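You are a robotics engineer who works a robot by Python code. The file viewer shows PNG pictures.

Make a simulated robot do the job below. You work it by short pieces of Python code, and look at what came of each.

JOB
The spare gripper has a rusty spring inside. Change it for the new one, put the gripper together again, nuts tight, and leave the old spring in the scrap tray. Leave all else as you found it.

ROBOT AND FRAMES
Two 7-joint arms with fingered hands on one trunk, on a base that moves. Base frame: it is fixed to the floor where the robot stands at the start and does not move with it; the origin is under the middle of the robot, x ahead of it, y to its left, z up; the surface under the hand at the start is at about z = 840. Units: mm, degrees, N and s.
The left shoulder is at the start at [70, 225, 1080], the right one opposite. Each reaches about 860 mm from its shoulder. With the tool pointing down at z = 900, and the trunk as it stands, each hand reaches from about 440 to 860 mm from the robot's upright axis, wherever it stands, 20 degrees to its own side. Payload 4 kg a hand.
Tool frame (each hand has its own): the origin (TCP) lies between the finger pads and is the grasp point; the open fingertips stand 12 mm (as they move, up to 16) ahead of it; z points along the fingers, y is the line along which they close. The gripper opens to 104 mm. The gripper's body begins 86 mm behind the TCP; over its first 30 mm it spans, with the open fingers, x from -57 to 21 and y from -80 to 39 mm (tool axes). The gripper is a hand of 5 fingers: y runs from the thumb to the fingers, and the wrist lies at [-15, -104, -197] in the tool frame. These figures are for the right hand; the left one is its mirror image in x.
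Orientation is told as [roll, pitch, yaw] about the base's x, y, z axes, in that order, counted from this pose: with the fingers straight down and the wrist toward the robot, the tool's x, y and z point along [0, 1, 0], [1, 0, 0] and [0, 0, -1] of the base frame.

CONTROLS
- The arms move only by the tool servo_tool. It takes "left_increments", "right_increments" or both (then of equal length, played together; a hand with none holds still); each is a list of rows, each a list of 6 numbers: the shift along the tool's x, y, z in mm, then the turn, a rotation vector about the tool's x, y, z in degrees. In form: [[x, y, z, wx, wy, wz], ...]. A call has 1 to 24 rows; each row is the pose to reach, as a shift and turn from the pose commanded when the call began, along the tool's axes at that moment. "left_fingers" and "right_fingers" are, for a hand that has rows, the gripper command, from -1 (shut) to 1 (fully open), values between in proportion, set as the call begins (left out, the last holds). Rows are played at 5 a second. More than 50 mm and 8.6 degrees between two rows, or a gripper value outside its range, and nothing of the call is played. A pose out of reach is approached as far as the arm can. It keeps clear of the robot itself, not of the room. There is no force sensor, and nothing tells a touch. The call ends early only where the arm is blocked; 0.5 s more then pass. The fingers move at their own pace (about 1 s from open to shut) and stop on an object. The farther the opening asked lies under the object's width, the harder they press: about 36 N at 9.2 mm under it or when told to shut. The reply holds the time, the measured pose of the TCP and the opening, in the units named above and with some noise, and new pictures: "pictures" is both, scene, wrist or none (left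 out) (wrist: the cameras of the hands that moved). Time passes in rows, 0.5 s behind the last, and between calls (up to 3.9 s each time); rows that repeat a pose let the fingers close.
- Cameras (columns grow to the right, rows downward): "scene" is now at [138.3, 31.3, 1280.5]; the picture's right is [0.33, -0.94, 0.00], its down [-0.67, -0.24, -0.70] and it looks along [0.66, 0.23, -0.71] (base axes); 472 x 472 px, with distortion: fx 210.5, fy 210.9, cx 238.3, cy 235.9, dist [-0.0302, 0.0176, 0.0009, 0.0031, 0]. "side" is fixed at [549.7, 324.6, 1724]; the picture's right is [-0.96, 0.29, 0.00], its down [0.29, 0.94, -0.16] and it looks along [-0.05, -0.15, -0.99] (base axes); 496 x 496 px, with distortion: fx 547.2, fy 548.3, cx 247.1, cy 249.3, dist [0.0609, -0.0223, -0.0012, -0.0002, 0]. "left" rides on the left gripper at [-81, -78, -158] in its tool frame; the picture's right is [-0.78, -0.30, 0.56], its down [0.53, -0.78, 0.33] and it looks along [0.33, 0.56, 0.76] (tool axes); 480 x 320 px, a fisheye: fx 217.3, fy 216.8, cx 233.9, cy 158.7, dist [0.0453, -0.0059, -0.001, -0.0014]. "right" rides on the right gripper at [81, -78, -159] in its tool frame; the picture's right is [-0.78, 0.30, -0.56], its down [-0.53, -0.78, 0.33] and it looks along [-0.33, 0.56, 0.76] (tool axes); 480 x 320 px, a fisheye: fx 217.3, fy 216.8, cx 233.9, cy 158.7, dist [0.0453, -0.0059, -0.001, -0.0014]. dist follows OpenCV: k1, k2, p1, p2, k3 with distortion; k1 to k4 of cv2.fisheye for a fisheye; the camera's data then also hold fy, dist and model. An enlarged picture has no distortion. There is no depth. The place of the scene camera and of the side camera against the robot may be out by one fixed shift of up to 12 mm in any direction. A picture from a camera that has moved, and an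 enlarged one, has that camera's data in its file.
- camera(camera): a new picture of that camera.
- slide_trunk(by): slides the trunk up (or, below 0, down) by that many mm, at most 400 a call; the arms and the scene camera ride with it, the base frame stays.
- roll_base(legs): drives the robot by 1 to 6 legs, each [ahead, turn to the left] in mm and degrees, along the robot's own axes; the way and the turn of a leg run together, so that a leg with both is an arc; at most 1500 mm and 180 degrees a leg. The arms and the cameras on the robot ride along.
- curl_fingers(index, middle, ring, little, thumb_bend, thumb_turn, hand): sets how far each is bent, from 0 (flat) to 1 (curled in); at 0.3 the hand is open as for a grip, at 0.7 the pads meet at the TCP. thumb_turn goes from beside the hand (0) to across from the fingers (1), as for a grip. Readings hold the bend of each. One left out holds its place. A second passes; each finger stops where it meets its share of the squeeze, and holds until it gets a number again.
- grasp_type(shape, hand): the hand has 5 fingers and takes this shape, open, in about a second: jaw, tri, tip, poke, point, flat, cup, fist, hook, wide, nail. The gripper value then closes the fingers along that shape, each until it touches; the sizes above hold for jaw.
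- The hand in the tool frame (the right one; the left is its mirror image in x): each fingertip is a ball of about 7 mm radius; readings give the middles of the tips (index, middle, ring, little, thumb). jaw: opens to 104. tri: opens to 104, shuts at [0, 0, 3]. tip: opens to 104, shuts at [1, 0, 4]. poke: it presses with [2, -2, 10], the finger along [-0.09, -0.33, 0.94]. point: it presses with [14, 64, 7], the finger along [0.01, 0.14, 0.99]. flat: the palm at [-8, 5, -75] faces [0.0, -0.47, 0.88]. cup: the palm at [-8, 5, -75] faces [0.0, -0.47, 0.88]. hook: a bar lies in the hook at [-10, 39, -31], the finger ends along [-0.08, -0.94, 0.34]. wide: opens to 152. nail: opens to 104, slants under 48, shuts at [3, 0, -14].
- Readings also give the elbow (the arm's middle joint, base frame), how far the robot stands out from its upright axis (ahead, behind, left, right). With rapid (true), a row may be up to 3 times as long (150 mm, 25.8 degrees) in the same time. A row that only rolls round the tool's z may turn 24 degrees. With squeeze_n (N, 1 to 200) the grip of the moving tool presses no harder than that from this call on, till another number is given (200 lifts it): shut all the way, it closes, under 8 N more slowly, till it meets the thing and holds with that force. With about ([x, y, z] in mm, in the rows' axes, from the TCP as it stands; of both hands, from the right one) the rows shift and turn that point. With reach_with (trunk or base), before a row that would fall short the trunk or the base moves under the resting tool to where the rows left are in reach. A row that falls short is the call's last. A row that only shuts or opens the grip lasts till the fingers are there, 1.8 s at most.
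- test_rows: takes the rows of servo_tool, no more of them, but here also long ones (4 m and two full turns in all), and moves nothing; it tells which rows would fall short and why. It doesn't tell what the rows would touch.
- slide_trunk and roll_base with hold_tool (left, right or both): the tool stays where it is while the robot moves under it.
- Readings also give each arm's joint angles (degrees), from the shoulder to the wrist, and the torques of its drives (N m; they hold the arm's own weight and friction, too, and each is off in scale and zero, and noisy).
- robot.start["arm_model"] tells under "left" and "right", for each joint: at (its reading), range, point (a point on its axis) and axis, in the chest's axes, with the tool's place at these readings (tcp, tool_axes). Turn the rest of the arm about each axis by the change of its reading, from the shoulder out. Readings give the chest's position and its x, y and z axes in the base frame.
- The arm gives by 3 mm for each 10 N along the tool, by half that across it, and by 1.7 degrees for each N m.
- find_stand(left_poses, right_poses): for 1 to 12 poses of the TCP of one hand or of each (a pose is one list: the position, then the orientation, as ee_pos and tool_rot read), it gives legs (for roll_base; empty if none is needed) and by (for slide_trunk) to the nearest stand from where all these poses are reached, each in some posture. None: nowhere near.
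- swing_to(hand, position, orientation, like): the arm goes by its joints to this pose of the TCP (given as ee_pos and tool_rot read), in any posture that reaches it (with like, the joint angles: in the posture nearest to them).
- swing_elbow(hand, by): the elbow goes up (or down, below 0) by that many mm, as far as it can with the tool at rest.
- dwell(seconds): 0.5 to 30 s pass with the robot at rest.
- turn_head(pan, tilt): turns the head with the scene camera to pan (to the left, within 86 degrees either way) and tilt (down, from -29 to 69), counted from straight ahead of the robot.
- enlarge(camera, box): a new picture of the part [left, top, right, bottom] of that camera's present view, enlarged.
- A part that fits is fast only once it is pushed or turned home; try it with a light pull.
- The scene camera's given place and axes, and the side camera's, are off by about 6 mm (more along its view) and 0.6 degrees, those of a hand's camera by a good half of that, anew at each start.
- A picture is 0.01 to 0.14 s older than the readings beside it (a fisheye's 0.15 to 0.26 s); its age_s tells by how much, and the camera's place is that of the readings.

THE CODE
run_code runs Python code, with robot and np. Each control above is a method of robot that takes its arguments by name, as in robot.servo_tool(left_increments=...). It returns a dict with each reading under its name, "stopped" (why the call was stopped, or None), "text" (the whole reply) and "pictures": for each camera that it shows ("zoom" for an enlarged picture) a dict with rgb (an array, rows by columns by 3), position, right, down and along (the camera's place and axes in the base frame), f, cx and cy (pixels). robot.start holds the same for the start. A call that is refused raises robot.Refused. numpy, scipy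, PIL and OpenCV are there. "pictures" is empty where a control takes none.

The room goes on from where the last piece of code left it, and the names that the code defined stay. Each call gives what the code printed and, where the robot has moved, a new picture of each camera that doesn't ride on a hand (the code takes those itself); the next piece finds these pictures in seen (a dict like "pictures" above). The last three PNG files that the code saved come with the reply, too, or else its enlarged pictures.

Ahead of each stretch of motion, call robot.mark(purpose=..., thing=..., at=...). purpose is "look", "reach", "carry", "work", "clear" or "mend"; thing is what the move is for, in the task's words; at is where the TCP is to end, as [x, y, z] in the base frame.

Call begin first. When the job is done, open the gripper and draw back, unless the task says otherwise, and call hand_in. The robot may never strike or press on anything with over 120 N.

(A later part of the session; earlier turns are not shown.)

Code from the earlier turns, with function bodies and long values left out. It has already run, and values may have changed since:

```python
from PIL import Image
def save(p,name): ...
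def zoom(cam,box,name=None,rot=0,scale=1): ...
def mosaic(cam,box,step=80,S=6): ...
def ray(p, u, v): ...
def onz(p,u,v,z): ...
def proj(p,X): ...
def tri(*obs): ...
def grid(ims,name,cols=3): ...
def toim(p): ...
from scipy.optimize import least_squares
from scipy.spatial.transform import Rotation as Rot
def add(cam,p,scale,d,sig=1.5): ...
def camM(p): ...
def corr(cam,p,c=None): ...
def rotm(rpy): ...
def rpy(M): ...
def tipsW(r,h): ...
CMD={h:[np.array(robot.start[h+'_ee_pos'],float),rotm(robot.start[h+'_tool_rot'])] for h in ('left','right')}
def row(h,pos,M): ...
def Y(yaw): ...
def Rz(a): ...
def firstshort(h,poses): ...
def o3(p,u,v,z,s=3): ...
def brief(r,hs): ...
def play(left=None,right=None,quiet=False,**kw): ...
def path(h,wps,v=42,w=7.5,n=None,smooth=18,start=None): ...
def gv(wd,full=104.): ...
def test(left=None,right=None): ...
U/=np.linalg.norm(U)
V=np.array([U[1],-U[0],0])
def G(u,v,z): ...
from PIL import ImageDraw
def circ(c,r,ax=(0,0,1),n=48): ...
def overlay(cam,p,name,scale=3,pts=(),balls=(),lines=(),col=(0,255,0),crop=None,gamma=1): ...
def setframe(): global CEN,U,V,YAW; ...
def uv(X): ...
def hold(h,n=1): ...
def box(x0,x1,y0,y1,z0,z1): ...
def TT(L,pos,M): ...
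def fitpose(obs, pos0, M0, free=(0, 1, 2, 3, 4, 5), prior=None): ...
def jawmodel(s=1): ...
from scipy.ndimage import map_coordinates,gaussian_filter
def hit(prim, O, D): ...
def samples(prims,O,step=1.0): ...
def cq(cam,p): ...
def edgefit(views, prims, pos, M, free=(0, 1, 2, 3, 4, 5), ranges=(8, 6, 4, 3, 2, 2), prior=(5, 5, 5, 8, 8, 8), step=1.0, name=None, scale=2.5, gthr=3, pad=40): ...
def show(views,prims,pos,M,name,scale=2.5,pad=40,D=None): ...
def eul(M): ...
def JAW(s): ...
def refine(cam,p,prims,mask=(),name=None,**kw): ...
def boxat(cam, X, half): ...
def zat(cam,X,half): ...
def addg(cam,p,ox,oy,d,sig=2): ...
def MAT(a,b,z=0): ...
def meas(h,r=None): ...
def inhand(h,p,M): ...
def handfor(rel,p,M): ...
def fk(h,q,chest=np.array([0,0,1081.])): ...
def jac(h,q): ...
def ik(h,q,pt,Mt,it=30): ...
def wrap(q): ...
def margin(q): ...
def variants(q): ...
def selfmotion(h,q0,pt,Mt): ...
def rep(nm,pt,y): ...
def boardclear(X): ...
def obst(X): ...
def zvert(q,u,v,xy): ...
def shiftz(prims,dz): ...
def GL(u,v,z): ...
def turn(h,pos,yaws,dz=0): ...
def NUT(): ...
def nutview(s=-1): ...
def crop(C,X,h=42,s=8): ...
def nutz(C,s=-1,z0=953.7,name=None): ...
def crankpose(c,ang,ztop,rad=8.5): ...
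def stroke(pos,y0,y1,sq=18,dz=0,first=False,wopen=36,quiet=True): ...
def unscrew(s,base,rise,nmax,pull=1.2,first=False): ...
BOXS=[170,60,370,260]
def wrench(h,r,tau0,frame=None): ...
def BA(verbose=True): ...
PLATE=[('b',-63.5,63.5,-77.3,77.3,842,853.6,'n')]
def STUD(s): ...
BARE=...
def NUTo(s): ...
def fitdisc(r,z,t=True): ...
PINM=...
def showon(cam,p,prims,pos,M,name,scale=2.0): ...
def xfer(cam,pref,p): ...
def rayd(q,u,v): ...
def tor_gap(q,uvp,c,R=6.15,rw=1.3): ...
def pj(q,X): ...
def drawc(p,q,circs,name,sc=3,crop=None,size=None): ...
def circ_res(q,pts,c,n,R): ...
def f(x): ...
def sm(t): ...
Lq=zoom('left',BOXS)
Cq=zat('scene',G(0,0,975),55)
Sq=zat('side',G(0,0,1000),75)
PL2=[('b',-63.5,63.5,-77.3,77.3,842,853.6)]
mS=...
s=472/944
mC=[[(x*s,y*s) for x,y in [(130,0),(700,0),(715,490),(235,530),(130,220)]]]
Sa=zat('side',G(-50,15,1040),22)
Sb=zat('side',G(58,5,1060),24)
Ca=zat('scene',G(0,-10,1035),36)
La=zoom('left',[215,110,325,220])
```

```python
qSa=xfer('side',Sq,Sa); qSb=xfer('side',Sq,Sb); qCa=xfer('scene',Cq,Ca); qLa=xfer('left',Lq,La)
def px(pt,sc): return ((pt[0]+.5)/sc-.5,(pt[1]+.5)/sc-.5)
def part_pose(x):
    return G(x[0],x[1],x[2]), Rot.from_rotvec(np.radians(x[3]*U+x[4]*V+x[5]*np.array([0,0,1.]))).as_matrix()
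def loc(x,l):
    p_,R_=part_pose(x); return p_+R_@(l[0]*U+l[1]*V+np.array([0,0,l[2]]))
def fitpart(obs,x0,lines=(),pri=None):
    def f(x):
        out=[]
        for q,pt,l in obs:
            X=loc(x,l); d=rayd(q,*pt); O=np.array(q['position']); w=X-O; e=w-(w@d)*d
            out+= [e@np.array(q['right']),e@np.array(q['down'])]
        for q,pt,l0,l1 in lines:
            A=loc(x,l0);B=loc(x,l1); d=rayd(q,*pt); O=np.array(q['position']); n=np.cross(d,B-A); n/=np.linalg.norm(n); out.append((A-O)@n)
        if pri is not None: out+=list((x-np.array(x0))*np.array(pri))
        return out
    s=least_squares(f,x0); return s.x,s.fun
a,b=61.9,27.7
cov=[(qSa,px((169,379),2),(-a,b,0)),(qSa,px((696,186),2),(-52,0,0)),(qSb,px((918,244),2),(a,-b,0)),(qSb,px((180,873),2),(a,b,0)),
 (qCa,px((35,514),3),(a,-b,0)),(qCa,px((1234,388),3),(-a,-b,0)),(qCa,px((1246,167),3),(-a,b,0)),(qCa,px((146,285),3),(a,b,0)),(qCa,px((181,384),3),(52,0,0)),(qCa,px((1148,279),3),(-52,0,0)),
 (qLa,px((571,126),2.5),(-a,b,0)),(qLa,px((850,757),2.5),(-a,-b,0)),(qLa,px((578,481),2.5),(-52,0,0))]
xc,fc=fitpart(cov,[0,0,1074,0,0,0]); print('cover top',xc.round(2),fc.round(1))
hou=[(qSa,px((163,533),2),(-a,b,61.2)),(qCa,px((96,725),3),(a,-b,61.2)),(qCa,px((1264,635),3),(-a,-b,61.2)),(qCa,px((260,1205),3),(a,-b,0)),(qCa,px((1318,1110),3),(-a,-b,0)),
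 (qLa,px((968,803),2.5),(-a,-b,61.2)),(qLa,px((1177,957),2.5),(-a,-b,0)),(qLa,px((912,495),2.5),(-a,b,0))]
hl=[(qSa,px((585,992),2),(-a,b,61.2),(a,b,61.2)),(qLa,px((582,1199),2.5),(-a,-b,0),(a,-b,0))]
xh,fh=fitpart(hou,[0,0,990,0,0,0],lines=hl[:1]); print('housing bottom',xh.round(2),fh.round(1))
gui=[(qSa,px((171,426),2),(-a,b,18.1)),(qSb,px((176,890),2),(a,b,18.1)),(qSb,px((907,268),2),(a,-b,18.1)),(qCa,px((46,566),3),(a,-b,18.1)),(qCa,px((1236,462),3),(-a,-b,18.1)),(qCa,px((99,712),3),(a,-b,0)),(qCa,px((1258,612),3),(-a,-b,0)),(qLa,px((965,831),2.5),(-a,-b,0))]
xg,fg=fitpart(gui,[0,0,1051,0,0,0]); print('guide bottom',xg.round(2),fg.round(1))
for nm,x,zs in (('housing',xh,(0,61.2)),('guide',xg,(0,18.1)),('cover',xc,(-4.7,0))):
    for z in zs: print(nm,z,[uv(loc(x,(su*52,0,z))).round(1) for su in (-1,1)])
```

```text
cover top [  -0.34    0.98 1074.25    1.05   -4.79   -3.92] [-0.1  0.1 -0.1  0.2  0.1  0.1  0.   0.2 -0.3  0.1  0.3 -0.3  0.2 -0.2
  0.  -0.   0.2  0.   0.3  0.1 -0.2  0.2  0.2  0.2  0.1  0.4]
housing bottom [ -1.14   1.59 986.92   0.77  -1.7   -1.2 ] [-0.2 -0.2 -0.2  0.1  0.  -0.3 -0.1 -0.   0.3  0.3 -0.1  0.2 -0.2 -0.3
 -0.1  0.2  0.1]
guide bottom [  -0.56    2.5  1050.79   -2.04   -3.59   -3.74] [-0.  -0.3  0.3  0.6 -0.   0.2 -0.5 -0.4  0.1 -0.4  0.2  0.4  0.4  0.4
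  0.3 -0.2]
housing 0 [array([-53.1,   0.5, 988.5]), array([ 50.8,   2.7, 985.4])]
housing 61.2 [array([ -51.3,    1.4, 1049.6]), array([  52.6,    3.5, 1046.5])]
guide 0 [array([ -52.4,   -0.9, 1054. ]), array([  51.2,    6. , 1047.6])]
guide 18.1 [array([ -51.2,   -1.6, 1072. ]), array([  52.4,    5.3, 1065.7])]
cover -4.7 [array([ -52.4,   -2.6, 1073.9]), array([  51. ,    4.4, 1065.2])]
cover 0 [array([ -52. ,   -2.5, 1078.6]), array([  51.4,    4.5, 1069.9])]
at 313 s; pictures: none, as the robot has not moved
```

```python
for nm,(x1,z1),(x2,z2) in (('hous-guide',(xh,61.2),(xg,0)),('guide-cover',(xg,18.1),(xc,-4.7))):
    print(nm,[round(loc(x2,(su*a,sv*b,z2))[2]-loc(x1,(su*a,sv*b,z1))[2],1) for su,sv in ((-1,-1),(-1,1),(1,-1),(1,1))],'(FR,BR,FL,BL)')
def prep(p):
    im=p['rgb'].astype(float); im=np.sqrt(im/255.)*255
    return [gaussian_filter(im[...,k],0.8) for k in range(3)]
def linefit(V_,segs,x0,ranges=(4,3,2,1.5),pri=(.1,.1,.1,.1,.1,.1),thr=2.0):
    x=np.array(x0,float); P_={k:prep(v) for k,v in V_.items()}
    for R in ranges:
        obs=[]
        for k,l0,l1 in segs:
            if k not in V_: continue
            q=V_[k]['_q']; l0=np.array(l0,float); l1=np.array(l1,float)
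            n=max(3,int(np.linalg.norm(l1-l0)/2))
            A=pj(q,loc(x,l0));B=pj(q,loc(x,l1)); t=(B-A)/np.linalg.norm(B-A); nr=np.array([-t[1],t[0]])
            for w in np.linspace(0,1,n):
                c=pj(q,loc(x,l0+(l1-l0)*w)); H,W=P_[k][0].shape
                if not(6<c[0]<W-6 and 6<c[1]<H-6): continue
                ss=np.arange(-R-1,R+1.01,.25); g=0
                for ch in P_[k]:
                    pr_=sum(map_coordinates(ch,[c[1]+ss*nr[1]+o*t[1],c[0]+ss*nr[0]+o*t[0]],order=1) for o in (-1.5,0,1.5))/3
                    g=g+np.gradient(pr_,.25)**2
                g=np.sqrt(g); gi=g*np.exp(-(ss/(1.5*R))**2); i=4+np.argmax(gi[4:-4])
                if g[i]<thr: continue
                obs.append((k,q,c+ss[i]*nr,l0,l1))
        def f(y):
            out=[]
            for k,q,pt,l0,l1 in obs:
                A=loc(y,l0);B=loc(y,l1); d=rayd(q,*pt); n=np.cross(d,B-A); n/=np.linalg.norm(n); out.append((A-np.array(q['position']))@n)
            return np.r_[out,(y-np.array(x0))*np.array(pri)]
        s=least_squares(f,x,loss='soft_l1',f_scale=.2); x=s.x
    return x,np.median(np.abs(s.fun[:-6])),len(obs)
SEG={}
SEG['cover']=[('S',(-a,-26,0),(-a,26,0)),('S',(-60,b,0),(-24,b,0)),('S',(-60,-b,0),(-30,-b,0)),('S',(a,10,0),(a,26,0)),('S',(a,-26,0),(a,-12,0)),
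 ('C',(-60,-b,0),(-13,-b,0)),('C',(13,-b,0),(60,-b,0)),('C',(a,-26,0),(a,26,0)),('C',(-60,b,0),(-30,b,0)),('C',(46,b,0),(60,b,0)),('C',(-60,-b,-4.7),(-13,-b,-4.7)),('C',(13,-b,-4.7),(60,-b,-4.7)),
 ('L',(-a,-26,0),(-a,26,0)),('L',(-60,b,0),(-25,b,0)),('L',(-60,-b,0),(-15,-b,0)),('L',(-a,-26,-4.7),(-a,26,-4.7)),('L',(-60,-b,-4.7),(-15,-b,-4.7))]
SEG['hous']=[('C',(-60,-b,0),(60,-b,0)),('C',(a,-b,2),(a,-b,59)),('C',(-60,-b,61.2),(-13,-b,61.2)),('C',(13,-b,61.2),(60,-b,61.2)),('C',(-a,-b,2),(-a,-b,40)),
 ('L',(-60,-b,0),(55,-b,0)),('L',(-a,-26,0),(-a,26,0)),('L',(-a,b,2),(-a,b,40)),('S',(-60,b,61.2),(-25,b,61.2))]
SEG['guide']=[('L',(-60,-b,0),(-12,-b,0)),('L',(-a,-26,0),(-a,26,0)),('C',(a,-b,1),(a,-b,17)),('C',(-a,-b,1),(-a,-b,17)),('S',(-60,b,18.1),(-25,b,18.1)),('S',(a,8,18.1),(a,26,18.1)),('C',(-60,-b,18.1),(-20,-b,18.1)),('C',(13,-b,0),(60,-b,0))]
def drawparts(V_,X_,name,sc=2):
    ims=[]
    for k,p in V_.items():
        im=toim(p); im=im.resize((im.size[0]*sc,im.size[1]*sc),Image.BICUBIC); d=ImageDraw.Draw(im)
        for nm,col in (('hous','red'),('guide','yellow'),('cover','lime')):
            if nm not in X_: continue
            for kk,l0,l1 in SEG[nm]:
                if kk!=k: continue
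                for w in np.linspace(0,1,14):
                    c=(pj(p['_q'],loc(X_[nm],np.array(l0)*(1-w)+np.array(l1)*w))+.5)*sc; d.ellipse([c[0]-1,c[1]-1,c[0]+1,c[1]+1],fill=col)
        ims.append(im)
    grid(ims,name,cols=2)
Lm=zoom('left',[180,100,325,245]); xfer('left',Lq,Lm)
Sm=zat('side',G(0,0,1070),62); xfer('side',Sq,Sm)
V_={'L':Lm,'C':Ca,'S':Sm}
XP={}
for nm,x0 in (('hous',xh),('guide',xg),('cover',xc)):
    x,med,n=linefit(V_,SEG[nm],x0,ranges=(2,1.5)); XP[nm]=x; print(nm,x.round(2),round(med,2),n)
drawparts(V_,XP,'a.png')
```

```text
hous-guide [np.float64(3.3), np.float64(6.1), np.float64(-0.7), np.float64(2.1)] (FR,BR,FL,BL)
guide-cover [np.float64(3.6), np.float64(0.7), np.float64(0.8), np.float64(-2.2)] (FR,BR,FL,BL)
hous [ -1.27   1.32 987.13   0.62  -1.84  -1.09] 0.05 269
guide [  -0.53    2.73 1049.85   -0.84   -3.39   -4.03] 0.05 135
cover [  -0.38    1.3  1073.93    0.32   -4.76   -3.98] 0.13 327
at 313 s; pictures: a.png
```

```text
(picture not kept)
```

```python
def movepart(x,xt,cmd):
    p0,R0=part_pose(x); p1,R1=part_pose(xt); dR=R1@R0.T
    return (p1+dR@(cmd[0]-p0), dR@cmd[1])
def interp(c0,c1,ws):
    rv=Rot.from_matrix(c1[1]@c0[1].T).as_rotvec()
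    return [(c0[0]+(c1[0]-c0[0])*w, Rot.from_rotvec(rv*w).as_matrix()@c0[1]) for w in ws]
def apply_d(x,x_from,x_to):
    p0,R0=part_pose(x_from); p1,R1=part_pose(x_to); dR=R1@R0.T
    p,R=part_pose(x); pn=p1+dR@(p-p0); rv=Rot.from_matrix(dR@R).as_rotvec(degrees=True)
    return np.r_[uv(pn),rv@U,rv@V,rv[2]]
print(uv(G(1,2,3)))
def measure(XP0,name='a.png',ranges=(5,3,2,1.5)):
    global Lq,Cq,Sq
    zc=XP0['hous'][2]
    Lq=zoom('left',BOXS); Cq=zat('scene',G(0,0,min(975,zc+10)),55); Sq=zat('side',G(0,0,min(1000,zc+20)),75)
    def hull(q,extra=3):
        P_=[pj(q,loc(XP0['hous'],(su*(a+extra),sv*(b+extra),z))) for su in(-1,1) for sv in(-1,1) for z in (-1,88)]
        from scipy.spatial import ConvexHull
        P_=np.array(P_); return [tuple(p_) for p_ in P_[ConvexHull(P_).vertices]]
    refine('left',Lq,PINM,mask=[hull(corr('left',Lq)),[(0,150),(130,200),(200,350),(190,400),(0,420)]],free=(0,1,2),prior=(3,3,3,1,1,1))
    refine('scene',Cq,PINM,mask=[hull(corr('scene',Cq))],free=(0,1,2),prior=(1,1,1,1,1,1))
    qs=dict(corr('side',Sq)); qs['position']=np.array(qs['position'])-0.6*U-0.8*V; Sq['_q']=qs
    Lm=zoom('left',[180,100,325,245]); xfer('left',Lq,Lm)
    Sm=zat('side',G(0,0,zc+83),62); xfer('side',Sq,Sm)
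    Cm=zat('scene',G(0,-10,zc+48),36); xfer('scene',Cq,Cm)
    V_={'L':Lm,'C':Cm,'S':Sm}; out={}
    xc_,med,n=linefit(V_,SEG['cover'],XP0['cover'],ranges=(8,6)+tuple(ranges))
    xh_,med2,n2=linefit(V_,SEG['hous'],apply_d(XP0['hous'],XP0['cover'],xc_),ranges=ranges)
    xg_,med3,n3=linefit(V_,SEG['guide'],apply_d(XP0['guide'],XP0['cover'],xc_),ranges=(2,1.5))
    out={'hous':xh_,'guide':xg_,'cover':xc_}
    for nm,m_,zs in (('hous',med2,(0,61.2)),('guide',med3,(0,18.1)),('cover',med,(-4.7,0))):
        print(nm,out[nm].round(2),round(m_,2),' holes R,L:',[[(uv(loc(out[nm],(su*52,0,z)))-[su*52,0,0]).round(1).tolist() for su in (-1,1)] for z in zs])
    drawparts(V_,out,name)
    return out,V_
xh0=(XP['hous']+xh)/2
xt=np.array([0,0,975.5,0,0,0.2])
c1=movepart(xh0,xt,CMD['left']); print(c1[0],rpy(c1[1]))
pl=interp(CMD['left'],c1,[.15,.45,.8,.98,1.0])
r=play(left=pl)
XP={k:apply_d(v,xh0,xt) for k,v in XP.items()}
XP,V_=measure(XP)
```

```text
[1. 2. 3.]
[ 504.02254395  286.48179368 1037.70160346] [ 1.75900237 -0.71368918 28.54138555]
t=314.5 left pos [ 504.8  285.9 1038. ] rot [1.8, -0.7, 28.4] dpos [ 0.8 -0.6  0.3] drot [ 0.   0.  -0.1] w 48.9 stopped None
   tips [[-11.1, 38.3, 6.9], [13.2, 39.2, 10.4], [28.6, 45.1, -0.4], [42.4, 46.0, -14.0], [1.4, -24.0, 6.2]] q [132.6, 56.8, -111.4, 117.1, 78.8, -91.2, 83.1] tau [17.17, -5.67, 11.25, -4.48, -2.38, 0.29, 0.09]
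refine left object seen shifted by (u,v,z) [1.7 0.7 0.7] rot [0. 0. 0.] n=1137 med=0.48
refine scene object seen shifted by (u,v,z) [ 0.2 -0.7  0.6] rot [0. 0. 0.] n=1449 med=0.26
hous [ -1.53   0.4  974.81  -0.04  -0.76  -0.38] 0.16  holes R,L: [[[-1.5, 0.1, 975.5], [-1.5, 0.8, 974.1]], [[-0.7, 0.0, 1036.7], [-0.7, 0.7, 1035.3]]]
guide [  -1.67    0.88 1036.85   -1.11   -2.21   -2.79] 0.04  holes R,L: [[[-1.6, -1.7, 1038.8], [-1.8, 3.4, 1034.9]], [[-0.9, -2.0, 1056.9], [-1.1, 3.1, 1053.0]]]
cover [  -2.22   -0.97 1061.83   -0.7    -2.95   -2.49] 0.15  holes R,L: [[[-2.3, -3.2, 1059.8], [-2.6, 1.4, 1054.5]], [[-2.1, -3.2, 1064.5], [-2.3, 1.3, 1059.2]]]
at 315 s; pictures: scene, side, a.png
```

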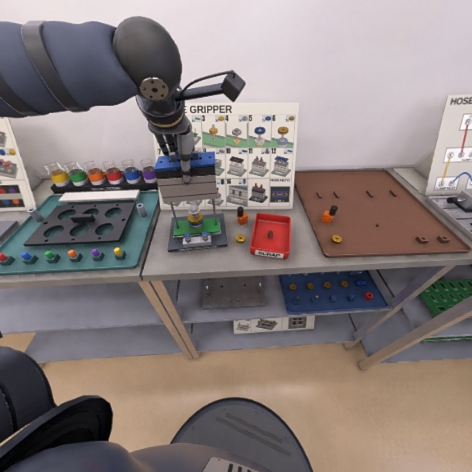

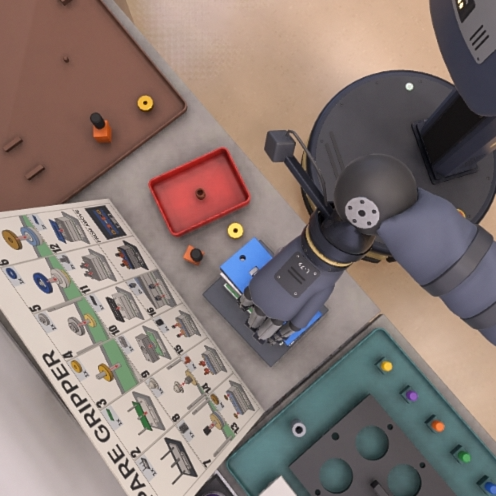

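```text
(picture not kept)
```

```python
XP2,V_=measure(XP,name='b.png',ranges=(3,2,1.5))
for sub in (('C','S'),('C','L')):
    W_={k:V_[k] for k in sub}
    for nm in ('hous','cover'):
        x,med,n=linefit(W_,SEG[nm],XP2[nm],ranges=(3,2,1.5),pri=(.1,.1,.3,.1,.1,.1)); print(sub,nm,x.round(2),round(med,2))
import os; os.remove('b.png')
```

```text
refine left object seen shifted by (u,v,z) [1.7 0.7 0.8] rot [0. 0. 0.] n=1145 med=0.48
refine scene object seen shifted by (u,v,z) [ 0.2 -0.7  0.6] rot [0. 0. 0.] n=1449 med=0.26
hous [ -1.54   0.42 974.82  -0.07  -0.74  -0.36] 0.16  holes R,L: [[[-1.5, 0.1, 975.5], [-1.5, 0.7, 974.2]], [[-0.7, 0.0, 1036.7], [-0.8, 0.7, 1035.3]]]
guide [  -1.74    0.92 1036.65   -1.05   -2.47   -2.85] 0.07  holes R,L: [[[-1.6, -1.7, 1038.9], [-1.9, 3.5, 1034.4]], [[-0.8, -2.0, 1056.9], [-1.1, 3.2, 1052.5]]]
cover [  -2.23   -0.97 1061.83   -0.72   -2.94   -2.49] 0.16  holes R,L: [[[-2.4, -3.2, 1059.8], [-2.6, 1.4, 1054.5]], [[-2.1, -3.2, 1064.5], [-2.3, 1.3, 1059.2]]]
('C', 'S') hous [ -0.34  -0.   975.23  -0.22  -0.04   0.42] 0.06
('C', 'S') cover [  -2.25   -1.63 1062.01   -0.55   -2.94   -2.6 ] 0.11
('C', 'L') hous [ -1.55   0.4  974.82  -0.06  -0.8   -0.46] 0.17
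('C', 'L') cover [  -1.99   -0.67 1061.59   -0.72   -2.93   -2.53] 0.15
at 315 s; pictures: 601_zoom.png, 603_zoom.png, 605_zoom.png
```

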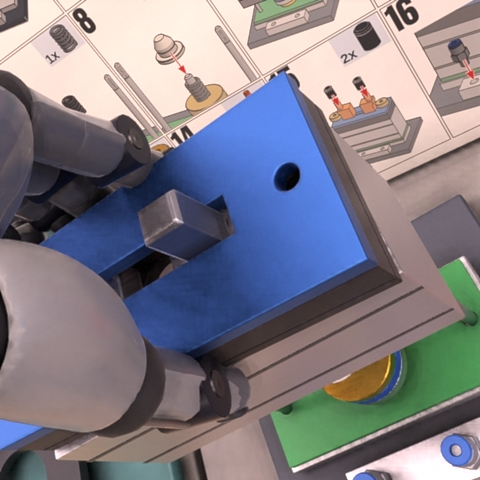

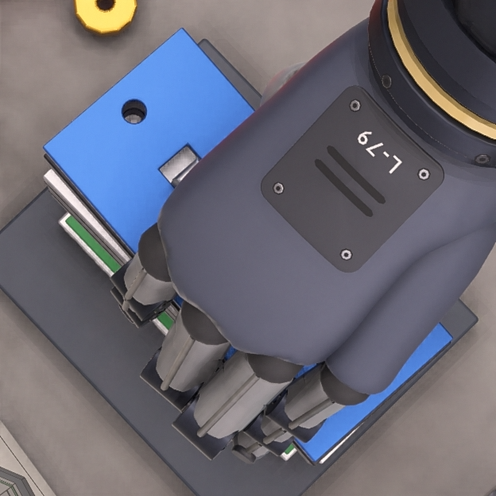

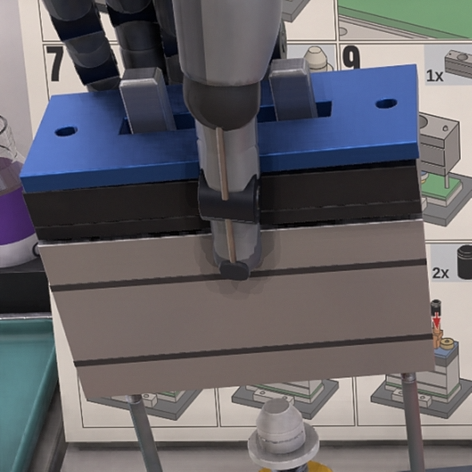

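```python
p0=CMD['left'][0]+0.5*U-0.1*V; Ml=CMD['left'][1].copy()
pl=[(p0+[0,0,dz],Ml) for dz in (-1.5,-3.5,-5.5,-7.5,-9.5,-11.5,-13,-13.2)]
r=play(left=pl)
def measure2(XP0,name=None,ranges=(3,2,1.5),useL=False):
    zc=XP0['hous'][2]
    Cq=zat('scene',G(0,0,min(975,zc+10)),55)
    from scipy.spatial import ConvexHull
    def hull(q,extra=3):
        P_=np.array([pj(q,loc(XP0['hous'],(su*(a+extra),sv*(b+extra),z))) for su in(-1,1) for sv in(-1,1) for z in (-3,88)])
        return [tuple(p_) for p_ in P_[ConvexHull(P_).vertices]]
    refine('scene',Cq,PINM,mask=[hull(corr('scene',Cq))],free=(0,1,2),prior=(1,1,1,1,1,1))
    Sm=zat('side',G(0,0,zc+83),62); qs=dict(corr('side',Sm)); qs['position']=np.array(qs['position'])-0.6*U-0.8*V; Sm['_q']=qs
    Cm=zat('scene',G(0,-10,zc+48),36); xfer('scene',Cq,Cm)
    V_={'C':Cm,'S':Sm}
    xc_,med,n=linefit(V_,SEG['cover'],XP0['cover'],ranges=(10,8,6,4)+tuple(ranges),pri=(.05,)*6)
    xh_,med2,n2=linefit(V_,SEG['hous'],apply_d(XP0['hous'],XP0['cover'],xc_),ranges=(4,)+tuple(ranges),pri=(.1,.1,.3,.1,.1,.1))
    xg_,med3,n3=linefit(V_,SEG['guide'],apply_d(XP0['guide'],XP0['cover'],xc_),ranges=(2,1.5),pri=(.2,.2,1,.5,.5,.2))
    out={'hous':xh_,'guide':xg_,'cover':xc_}
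    for nm,m_,zs in (('hous',med2,(0,61.2)),('guide',med3,(0,18.1)),('cover',med,(-4.7,0))):
        print(nm,out[nm].round(2),round(m_,2),' holes R,L:',[[(uv(loc(out[nm],(su*52,0,z)))-[su*52,0,0]).round(1).tolist() for su in (-1,1)] for z in zs])
    if name: drawparts(V_,out,name)
    return out,V_
XP['hous']=np.array([-0.34,0,975.23,-0.22,-0.04,0.42]); XP['cover']=np.array([-2.25,-1.63,1062.01,-0.55,-2.94,-2.6])
def shiftXP(XP,du=0,dv=0,dz=0): return {k:v+np.array([du,dv,dz,0,0,0]) for k,v in XP.items()}
XP,V_=measure2(shiftXP(XP,0.5,0,r['left_ee_pos'][2]-1038.0),'a.png')
```

```text
t=316.3 left pos [ 503.3  287.6 1024.1] rot [1.8, -0.7, 28.4] dpos [-0.4  0.7 -0.4] drot [ 0.   0.  -0.1] w 48.9 stopped None
   tips [[-12.5, 39.0, 7.2], [13.2, 39.2, 10.4], [28.6, 45.1, -0.4], [42.4, 46.0, -14.0], [1.4, -24.0, 6.2]] q [131.2, 57.4, -112.0, 118.3, 77.2, -90.3, 84.2] tau [16.86, -4.91, 11.15, -4.26, -2.39, 0.25, 0.15]
refine scene object seen shifted by (u,v,z) [ 0.2 -0.5  0.5] rot [0. 0. 0.] n=1415 med=0.33
hous [  0.28   0.07 961.71  -0.1   -0.18   0.09] 0.03  holes R,L: [[[0.3, 0.2, 961.9], [0.3, -0.0, 961.5]], [[0.5, 0.1, 1023.1], [0.5, -0.1, 1022.7]]]
guide [  -1.1     0.79 1023.11   -0.82   -2.47   -2.96] 0.05  holes R,L: [[[-1.0, -1.9, 1025.3], [-1.2, 3.5, 1020.9]], [[-0.2, -2.1, 1043.4], [-0.4, 3.2, 1039.0]]]
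cover [  -1.48   -1.52 1048.6    -0.45   -3.09   -2.78] 0.11  holes R,L: [[[-1.6, -4.0, 1046.7], [-1.9, 1.0, 1041.1]], [[-1.3, -4.1, 1051.4], [-1.6, 1.0, 1045.8]]]
at 316 s; pictures: scene, side, a.png
```

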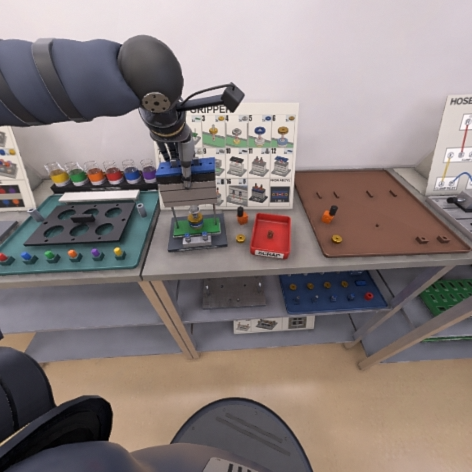

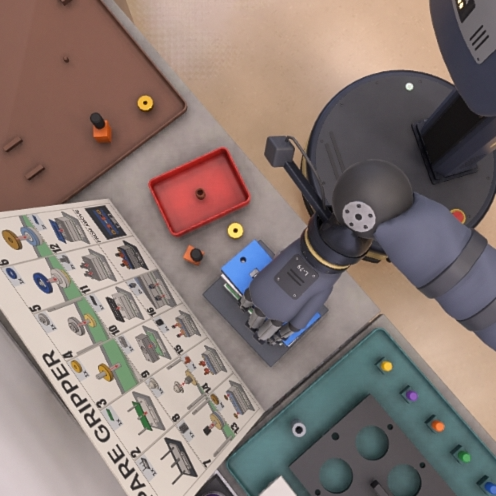

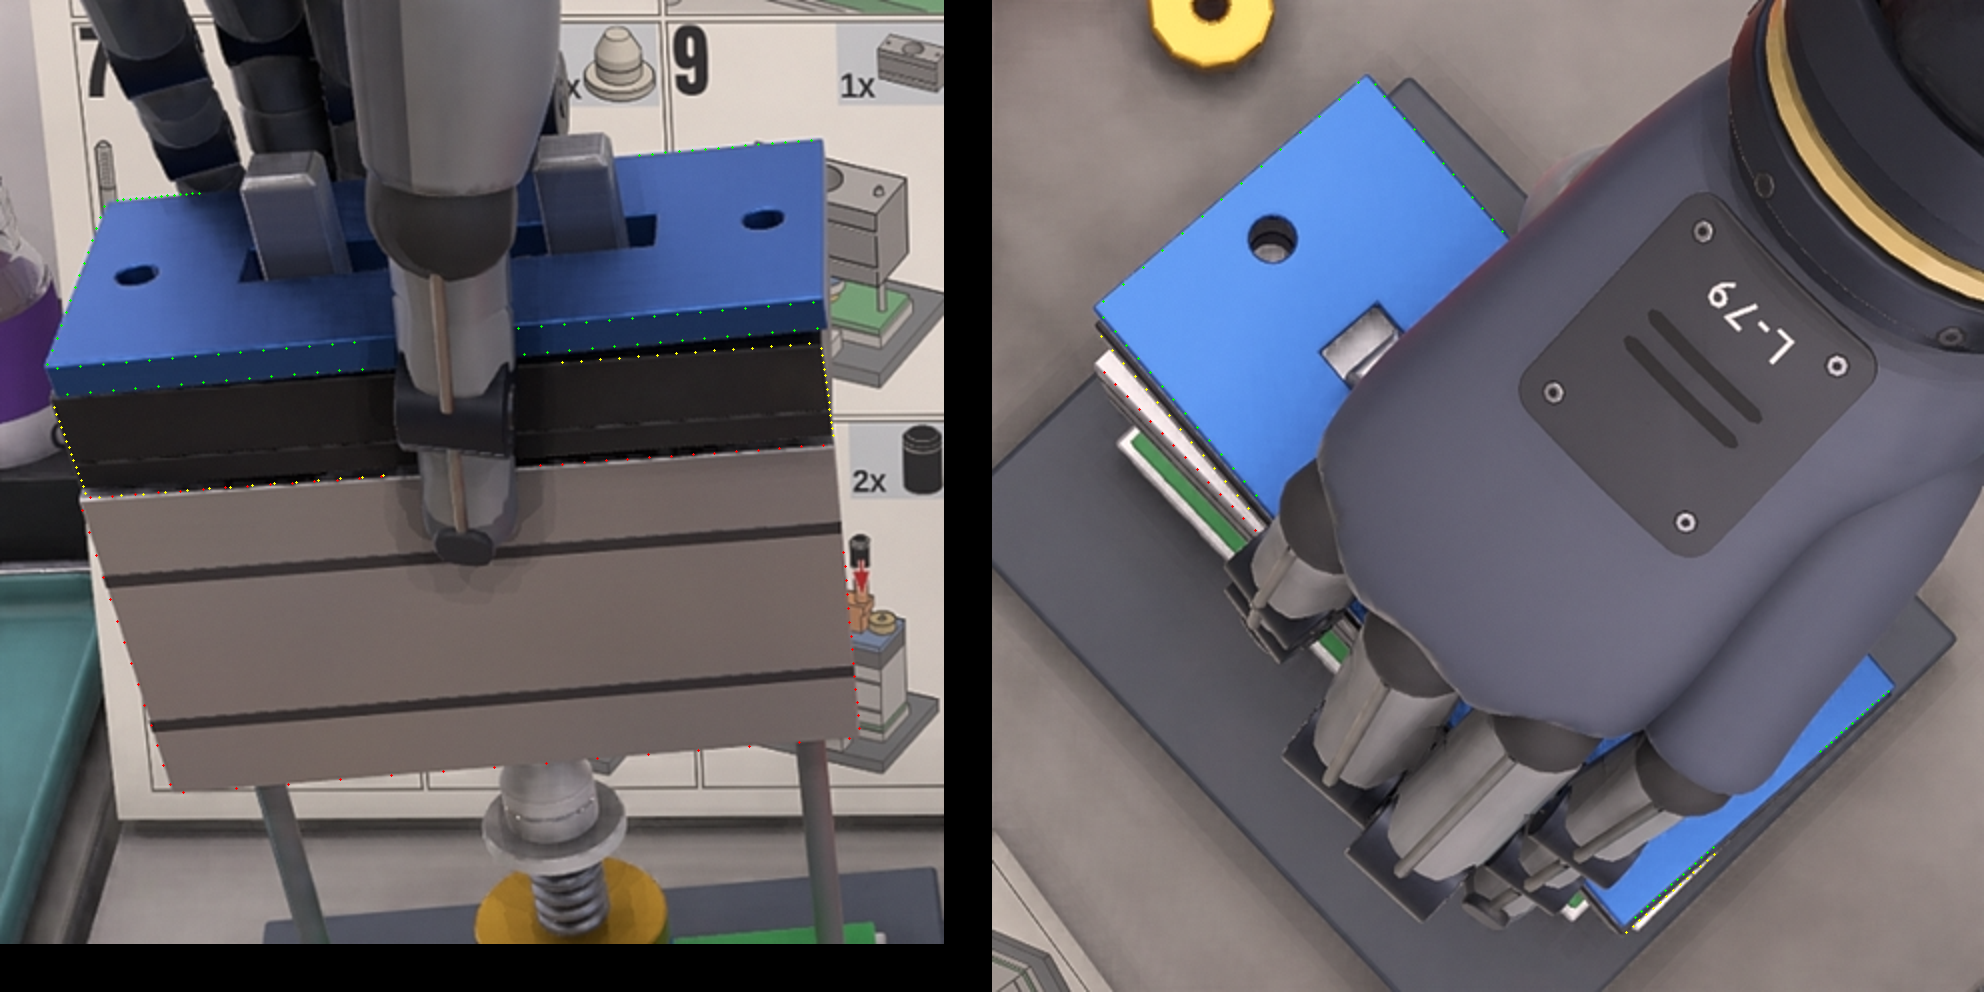

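```python
x0=XP['hous'].copy(); xt=x0+np.array([0.2,0,-49,0,0,0.6])
c1=movepart(x0,xt,CMD['left'])
ws=[.04,.12,.24,.38,.52,.66,.78,.88,.95,.995,1.0]
z_before=r['left_ee_pos'][2]
r=play(left=interp(CMD['left'],c1,ws))
XP,V_=measure2(shiftXP(XP,0.2,0,r['left_ee_pos'][2]-z_before),'a.png')
Lm=zoom('left',[215,110,325,220]); grid([toim(Lm).resize((800,800)),toim(La).resize((800,800))],'b.png',cols=2)
```

```text
t=318.6 left pos [502.8 286.5 976.1] rot [1.6, -0.8, 28.9] dpos [-0.9 -0.5  0.6] drot [-0.1 -0.2 -0.2] w 48.9 stopped None
   tips [[-12.5, 39.0, 7.2], [13.2, 39.2, 10.4], [28.6, 45.1, -0.4], [42.4, 46.0, -14.0], [1.8, -23.2, 5.9]] q [127.1, 58.4, -115.5, 121.7, 71.5, -86.7, 89.2] tau [16.81, -4.05, 10.98, -3.99, -2.53, 0.03, 0.14]
refine scene object seen shifted by (u,v,z) [ 0.2 -0.7  0.5] rot [0. 0. 0.] n=994 med=0.32
hous [ -0.35   0.03 913.02  -0.01  -0.8   -0.1 ] 0.0  holes R,L: [[[-0.3, -0.1, 913.7], [-0.4, 0.1, 912.3]], [[0.5, -0.1, 974.9], [0.5, 0.1, 973.5]]]
guide [ -1.2    0.67 973.82  -0.49  -2.82  -3.22] 0.05  holes R,L: [[[-1.1, -2.3, 976.4], [-1.3, 3.6, 971.3]], [[-0.2, -2.4, 994.4], [-0.5, 3.5, 989.4]]]
cover [  -1.52   -1.6  1000.04   -0.37   -3.69   -2.69] 0.09  holes R,L: [[[-1.7, -4.0, 998.7], [-2.0, 0.9, 992.0]], [[-1.4, -4.0, 1003.4], [-1.7, 0.8, 996.7]]]
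at 319 s; pictures: scene, side, a.png, b.png
```

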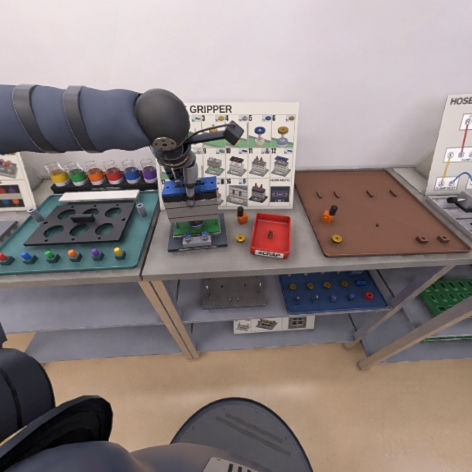

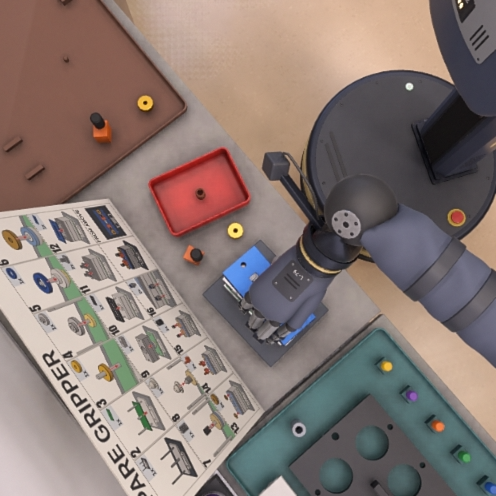

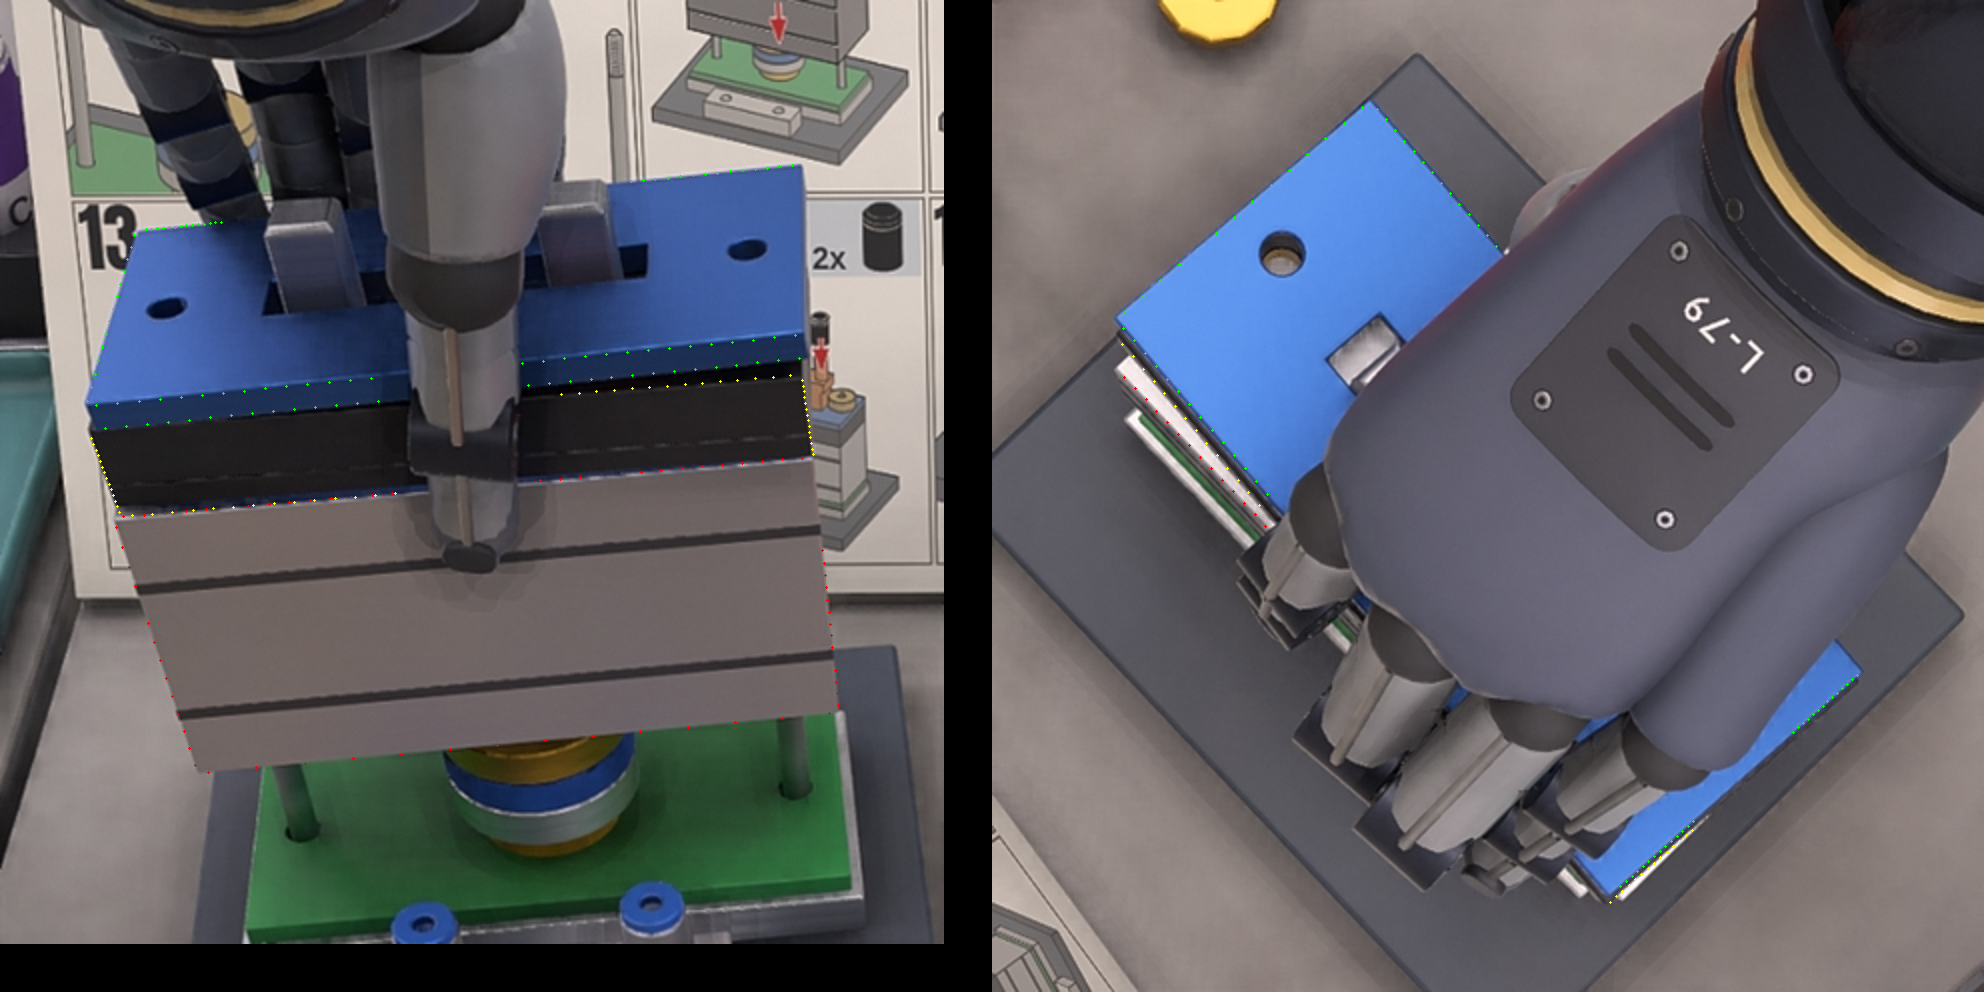

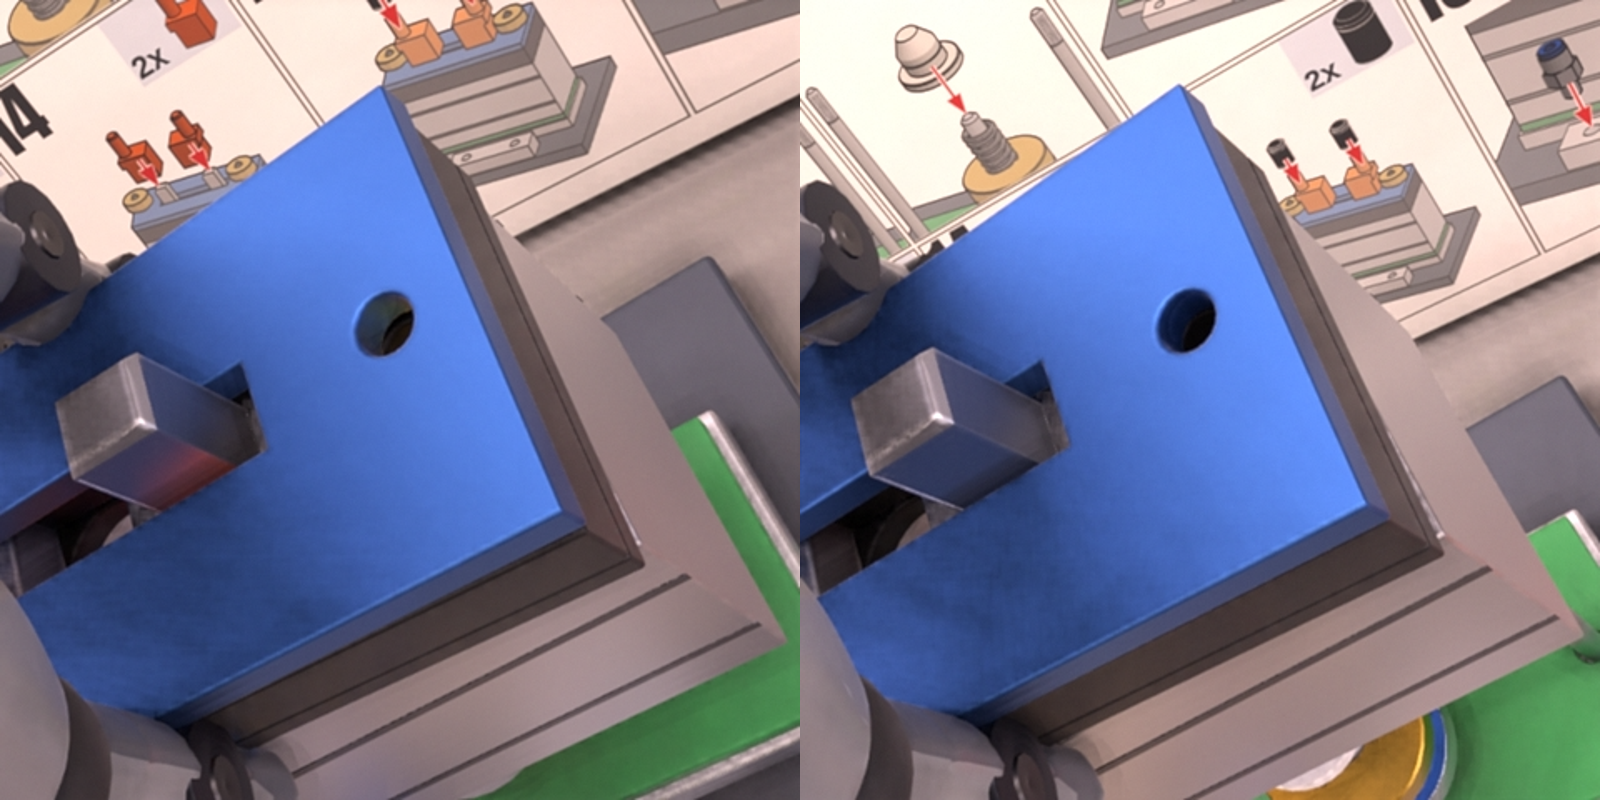

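```python
robot.mark(purpose='mend',thing='guide plate on the housing',at=CMD['left'][0].tolist())
z_before=r['left_ee_pos'][2]
r=robot.curl_fingers(little=0.46,hand='left')
print(r['left_ee_pos'],r['left_tool_rot'],r['left_bend'],r['left_fingertips'],r['left_joint torques'] if 'left_joint torques' in r else r.keys())
XP,V_=measure2(XP,'a.png')
Lm2=zoom('left',[215,110,325,220]); grid([toim(Lm2).resize((800,800)),toim(Lm).resize((800,800))],'b.png',cols=2)
```

```text
[502.8, 286.7, 976.3] [1.7, -0.6, 29.0] [0.43, 0.42, 0.41, 0.45, 0.35, 1.0] [[-12.1, 38.2, 7.1], [13.2, 39.2, 10.4], [28.6, 45.1, -0.4], [40.2, 44.1, -14.1], [1.6, -22.8, 6.5]] [17.18, -4.8, 11.52, -4.68, -2.52, -0.23, 0.17]
refine scene object seen shifted by (u,v,z) [-2.  -9.5  9.1] rot [0. 0. 0.] n=808 med=0.46
hous [ -0.5    0.43 911.93  -1.36  -0.28   1.14] 0.03  holes R,L: [[[-0.5, 1.5, 912.2], [-0.5, -0.6, 911.7]], [[-0.2, -0.0, 973.4], [-0.2, -2.1, 972.8]]]
guide [ -1.16   0.22 970.52   0.67  -1.92  -2.28] 0.09  holes R,L: [[[-1.1, -1.8, 972.3], [-1.2, 2.3, 968.8]], [[-0.5, -1.6, 990.4], [-0.6, 2.5, 986.9]]]
cover [ -1.48  -1.79 996.94   0.83  -3.87  -1.65] 0.09  holes R,L: [[[-1.7, -3.3, 995.8], [-1.9, -0.4, 988.7]], [[-1.3, -3.3, 1000.5], [-1.6, -0.3, 993.4]]]
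at 320 s; pictures: scene, side, a.png, b.png
```

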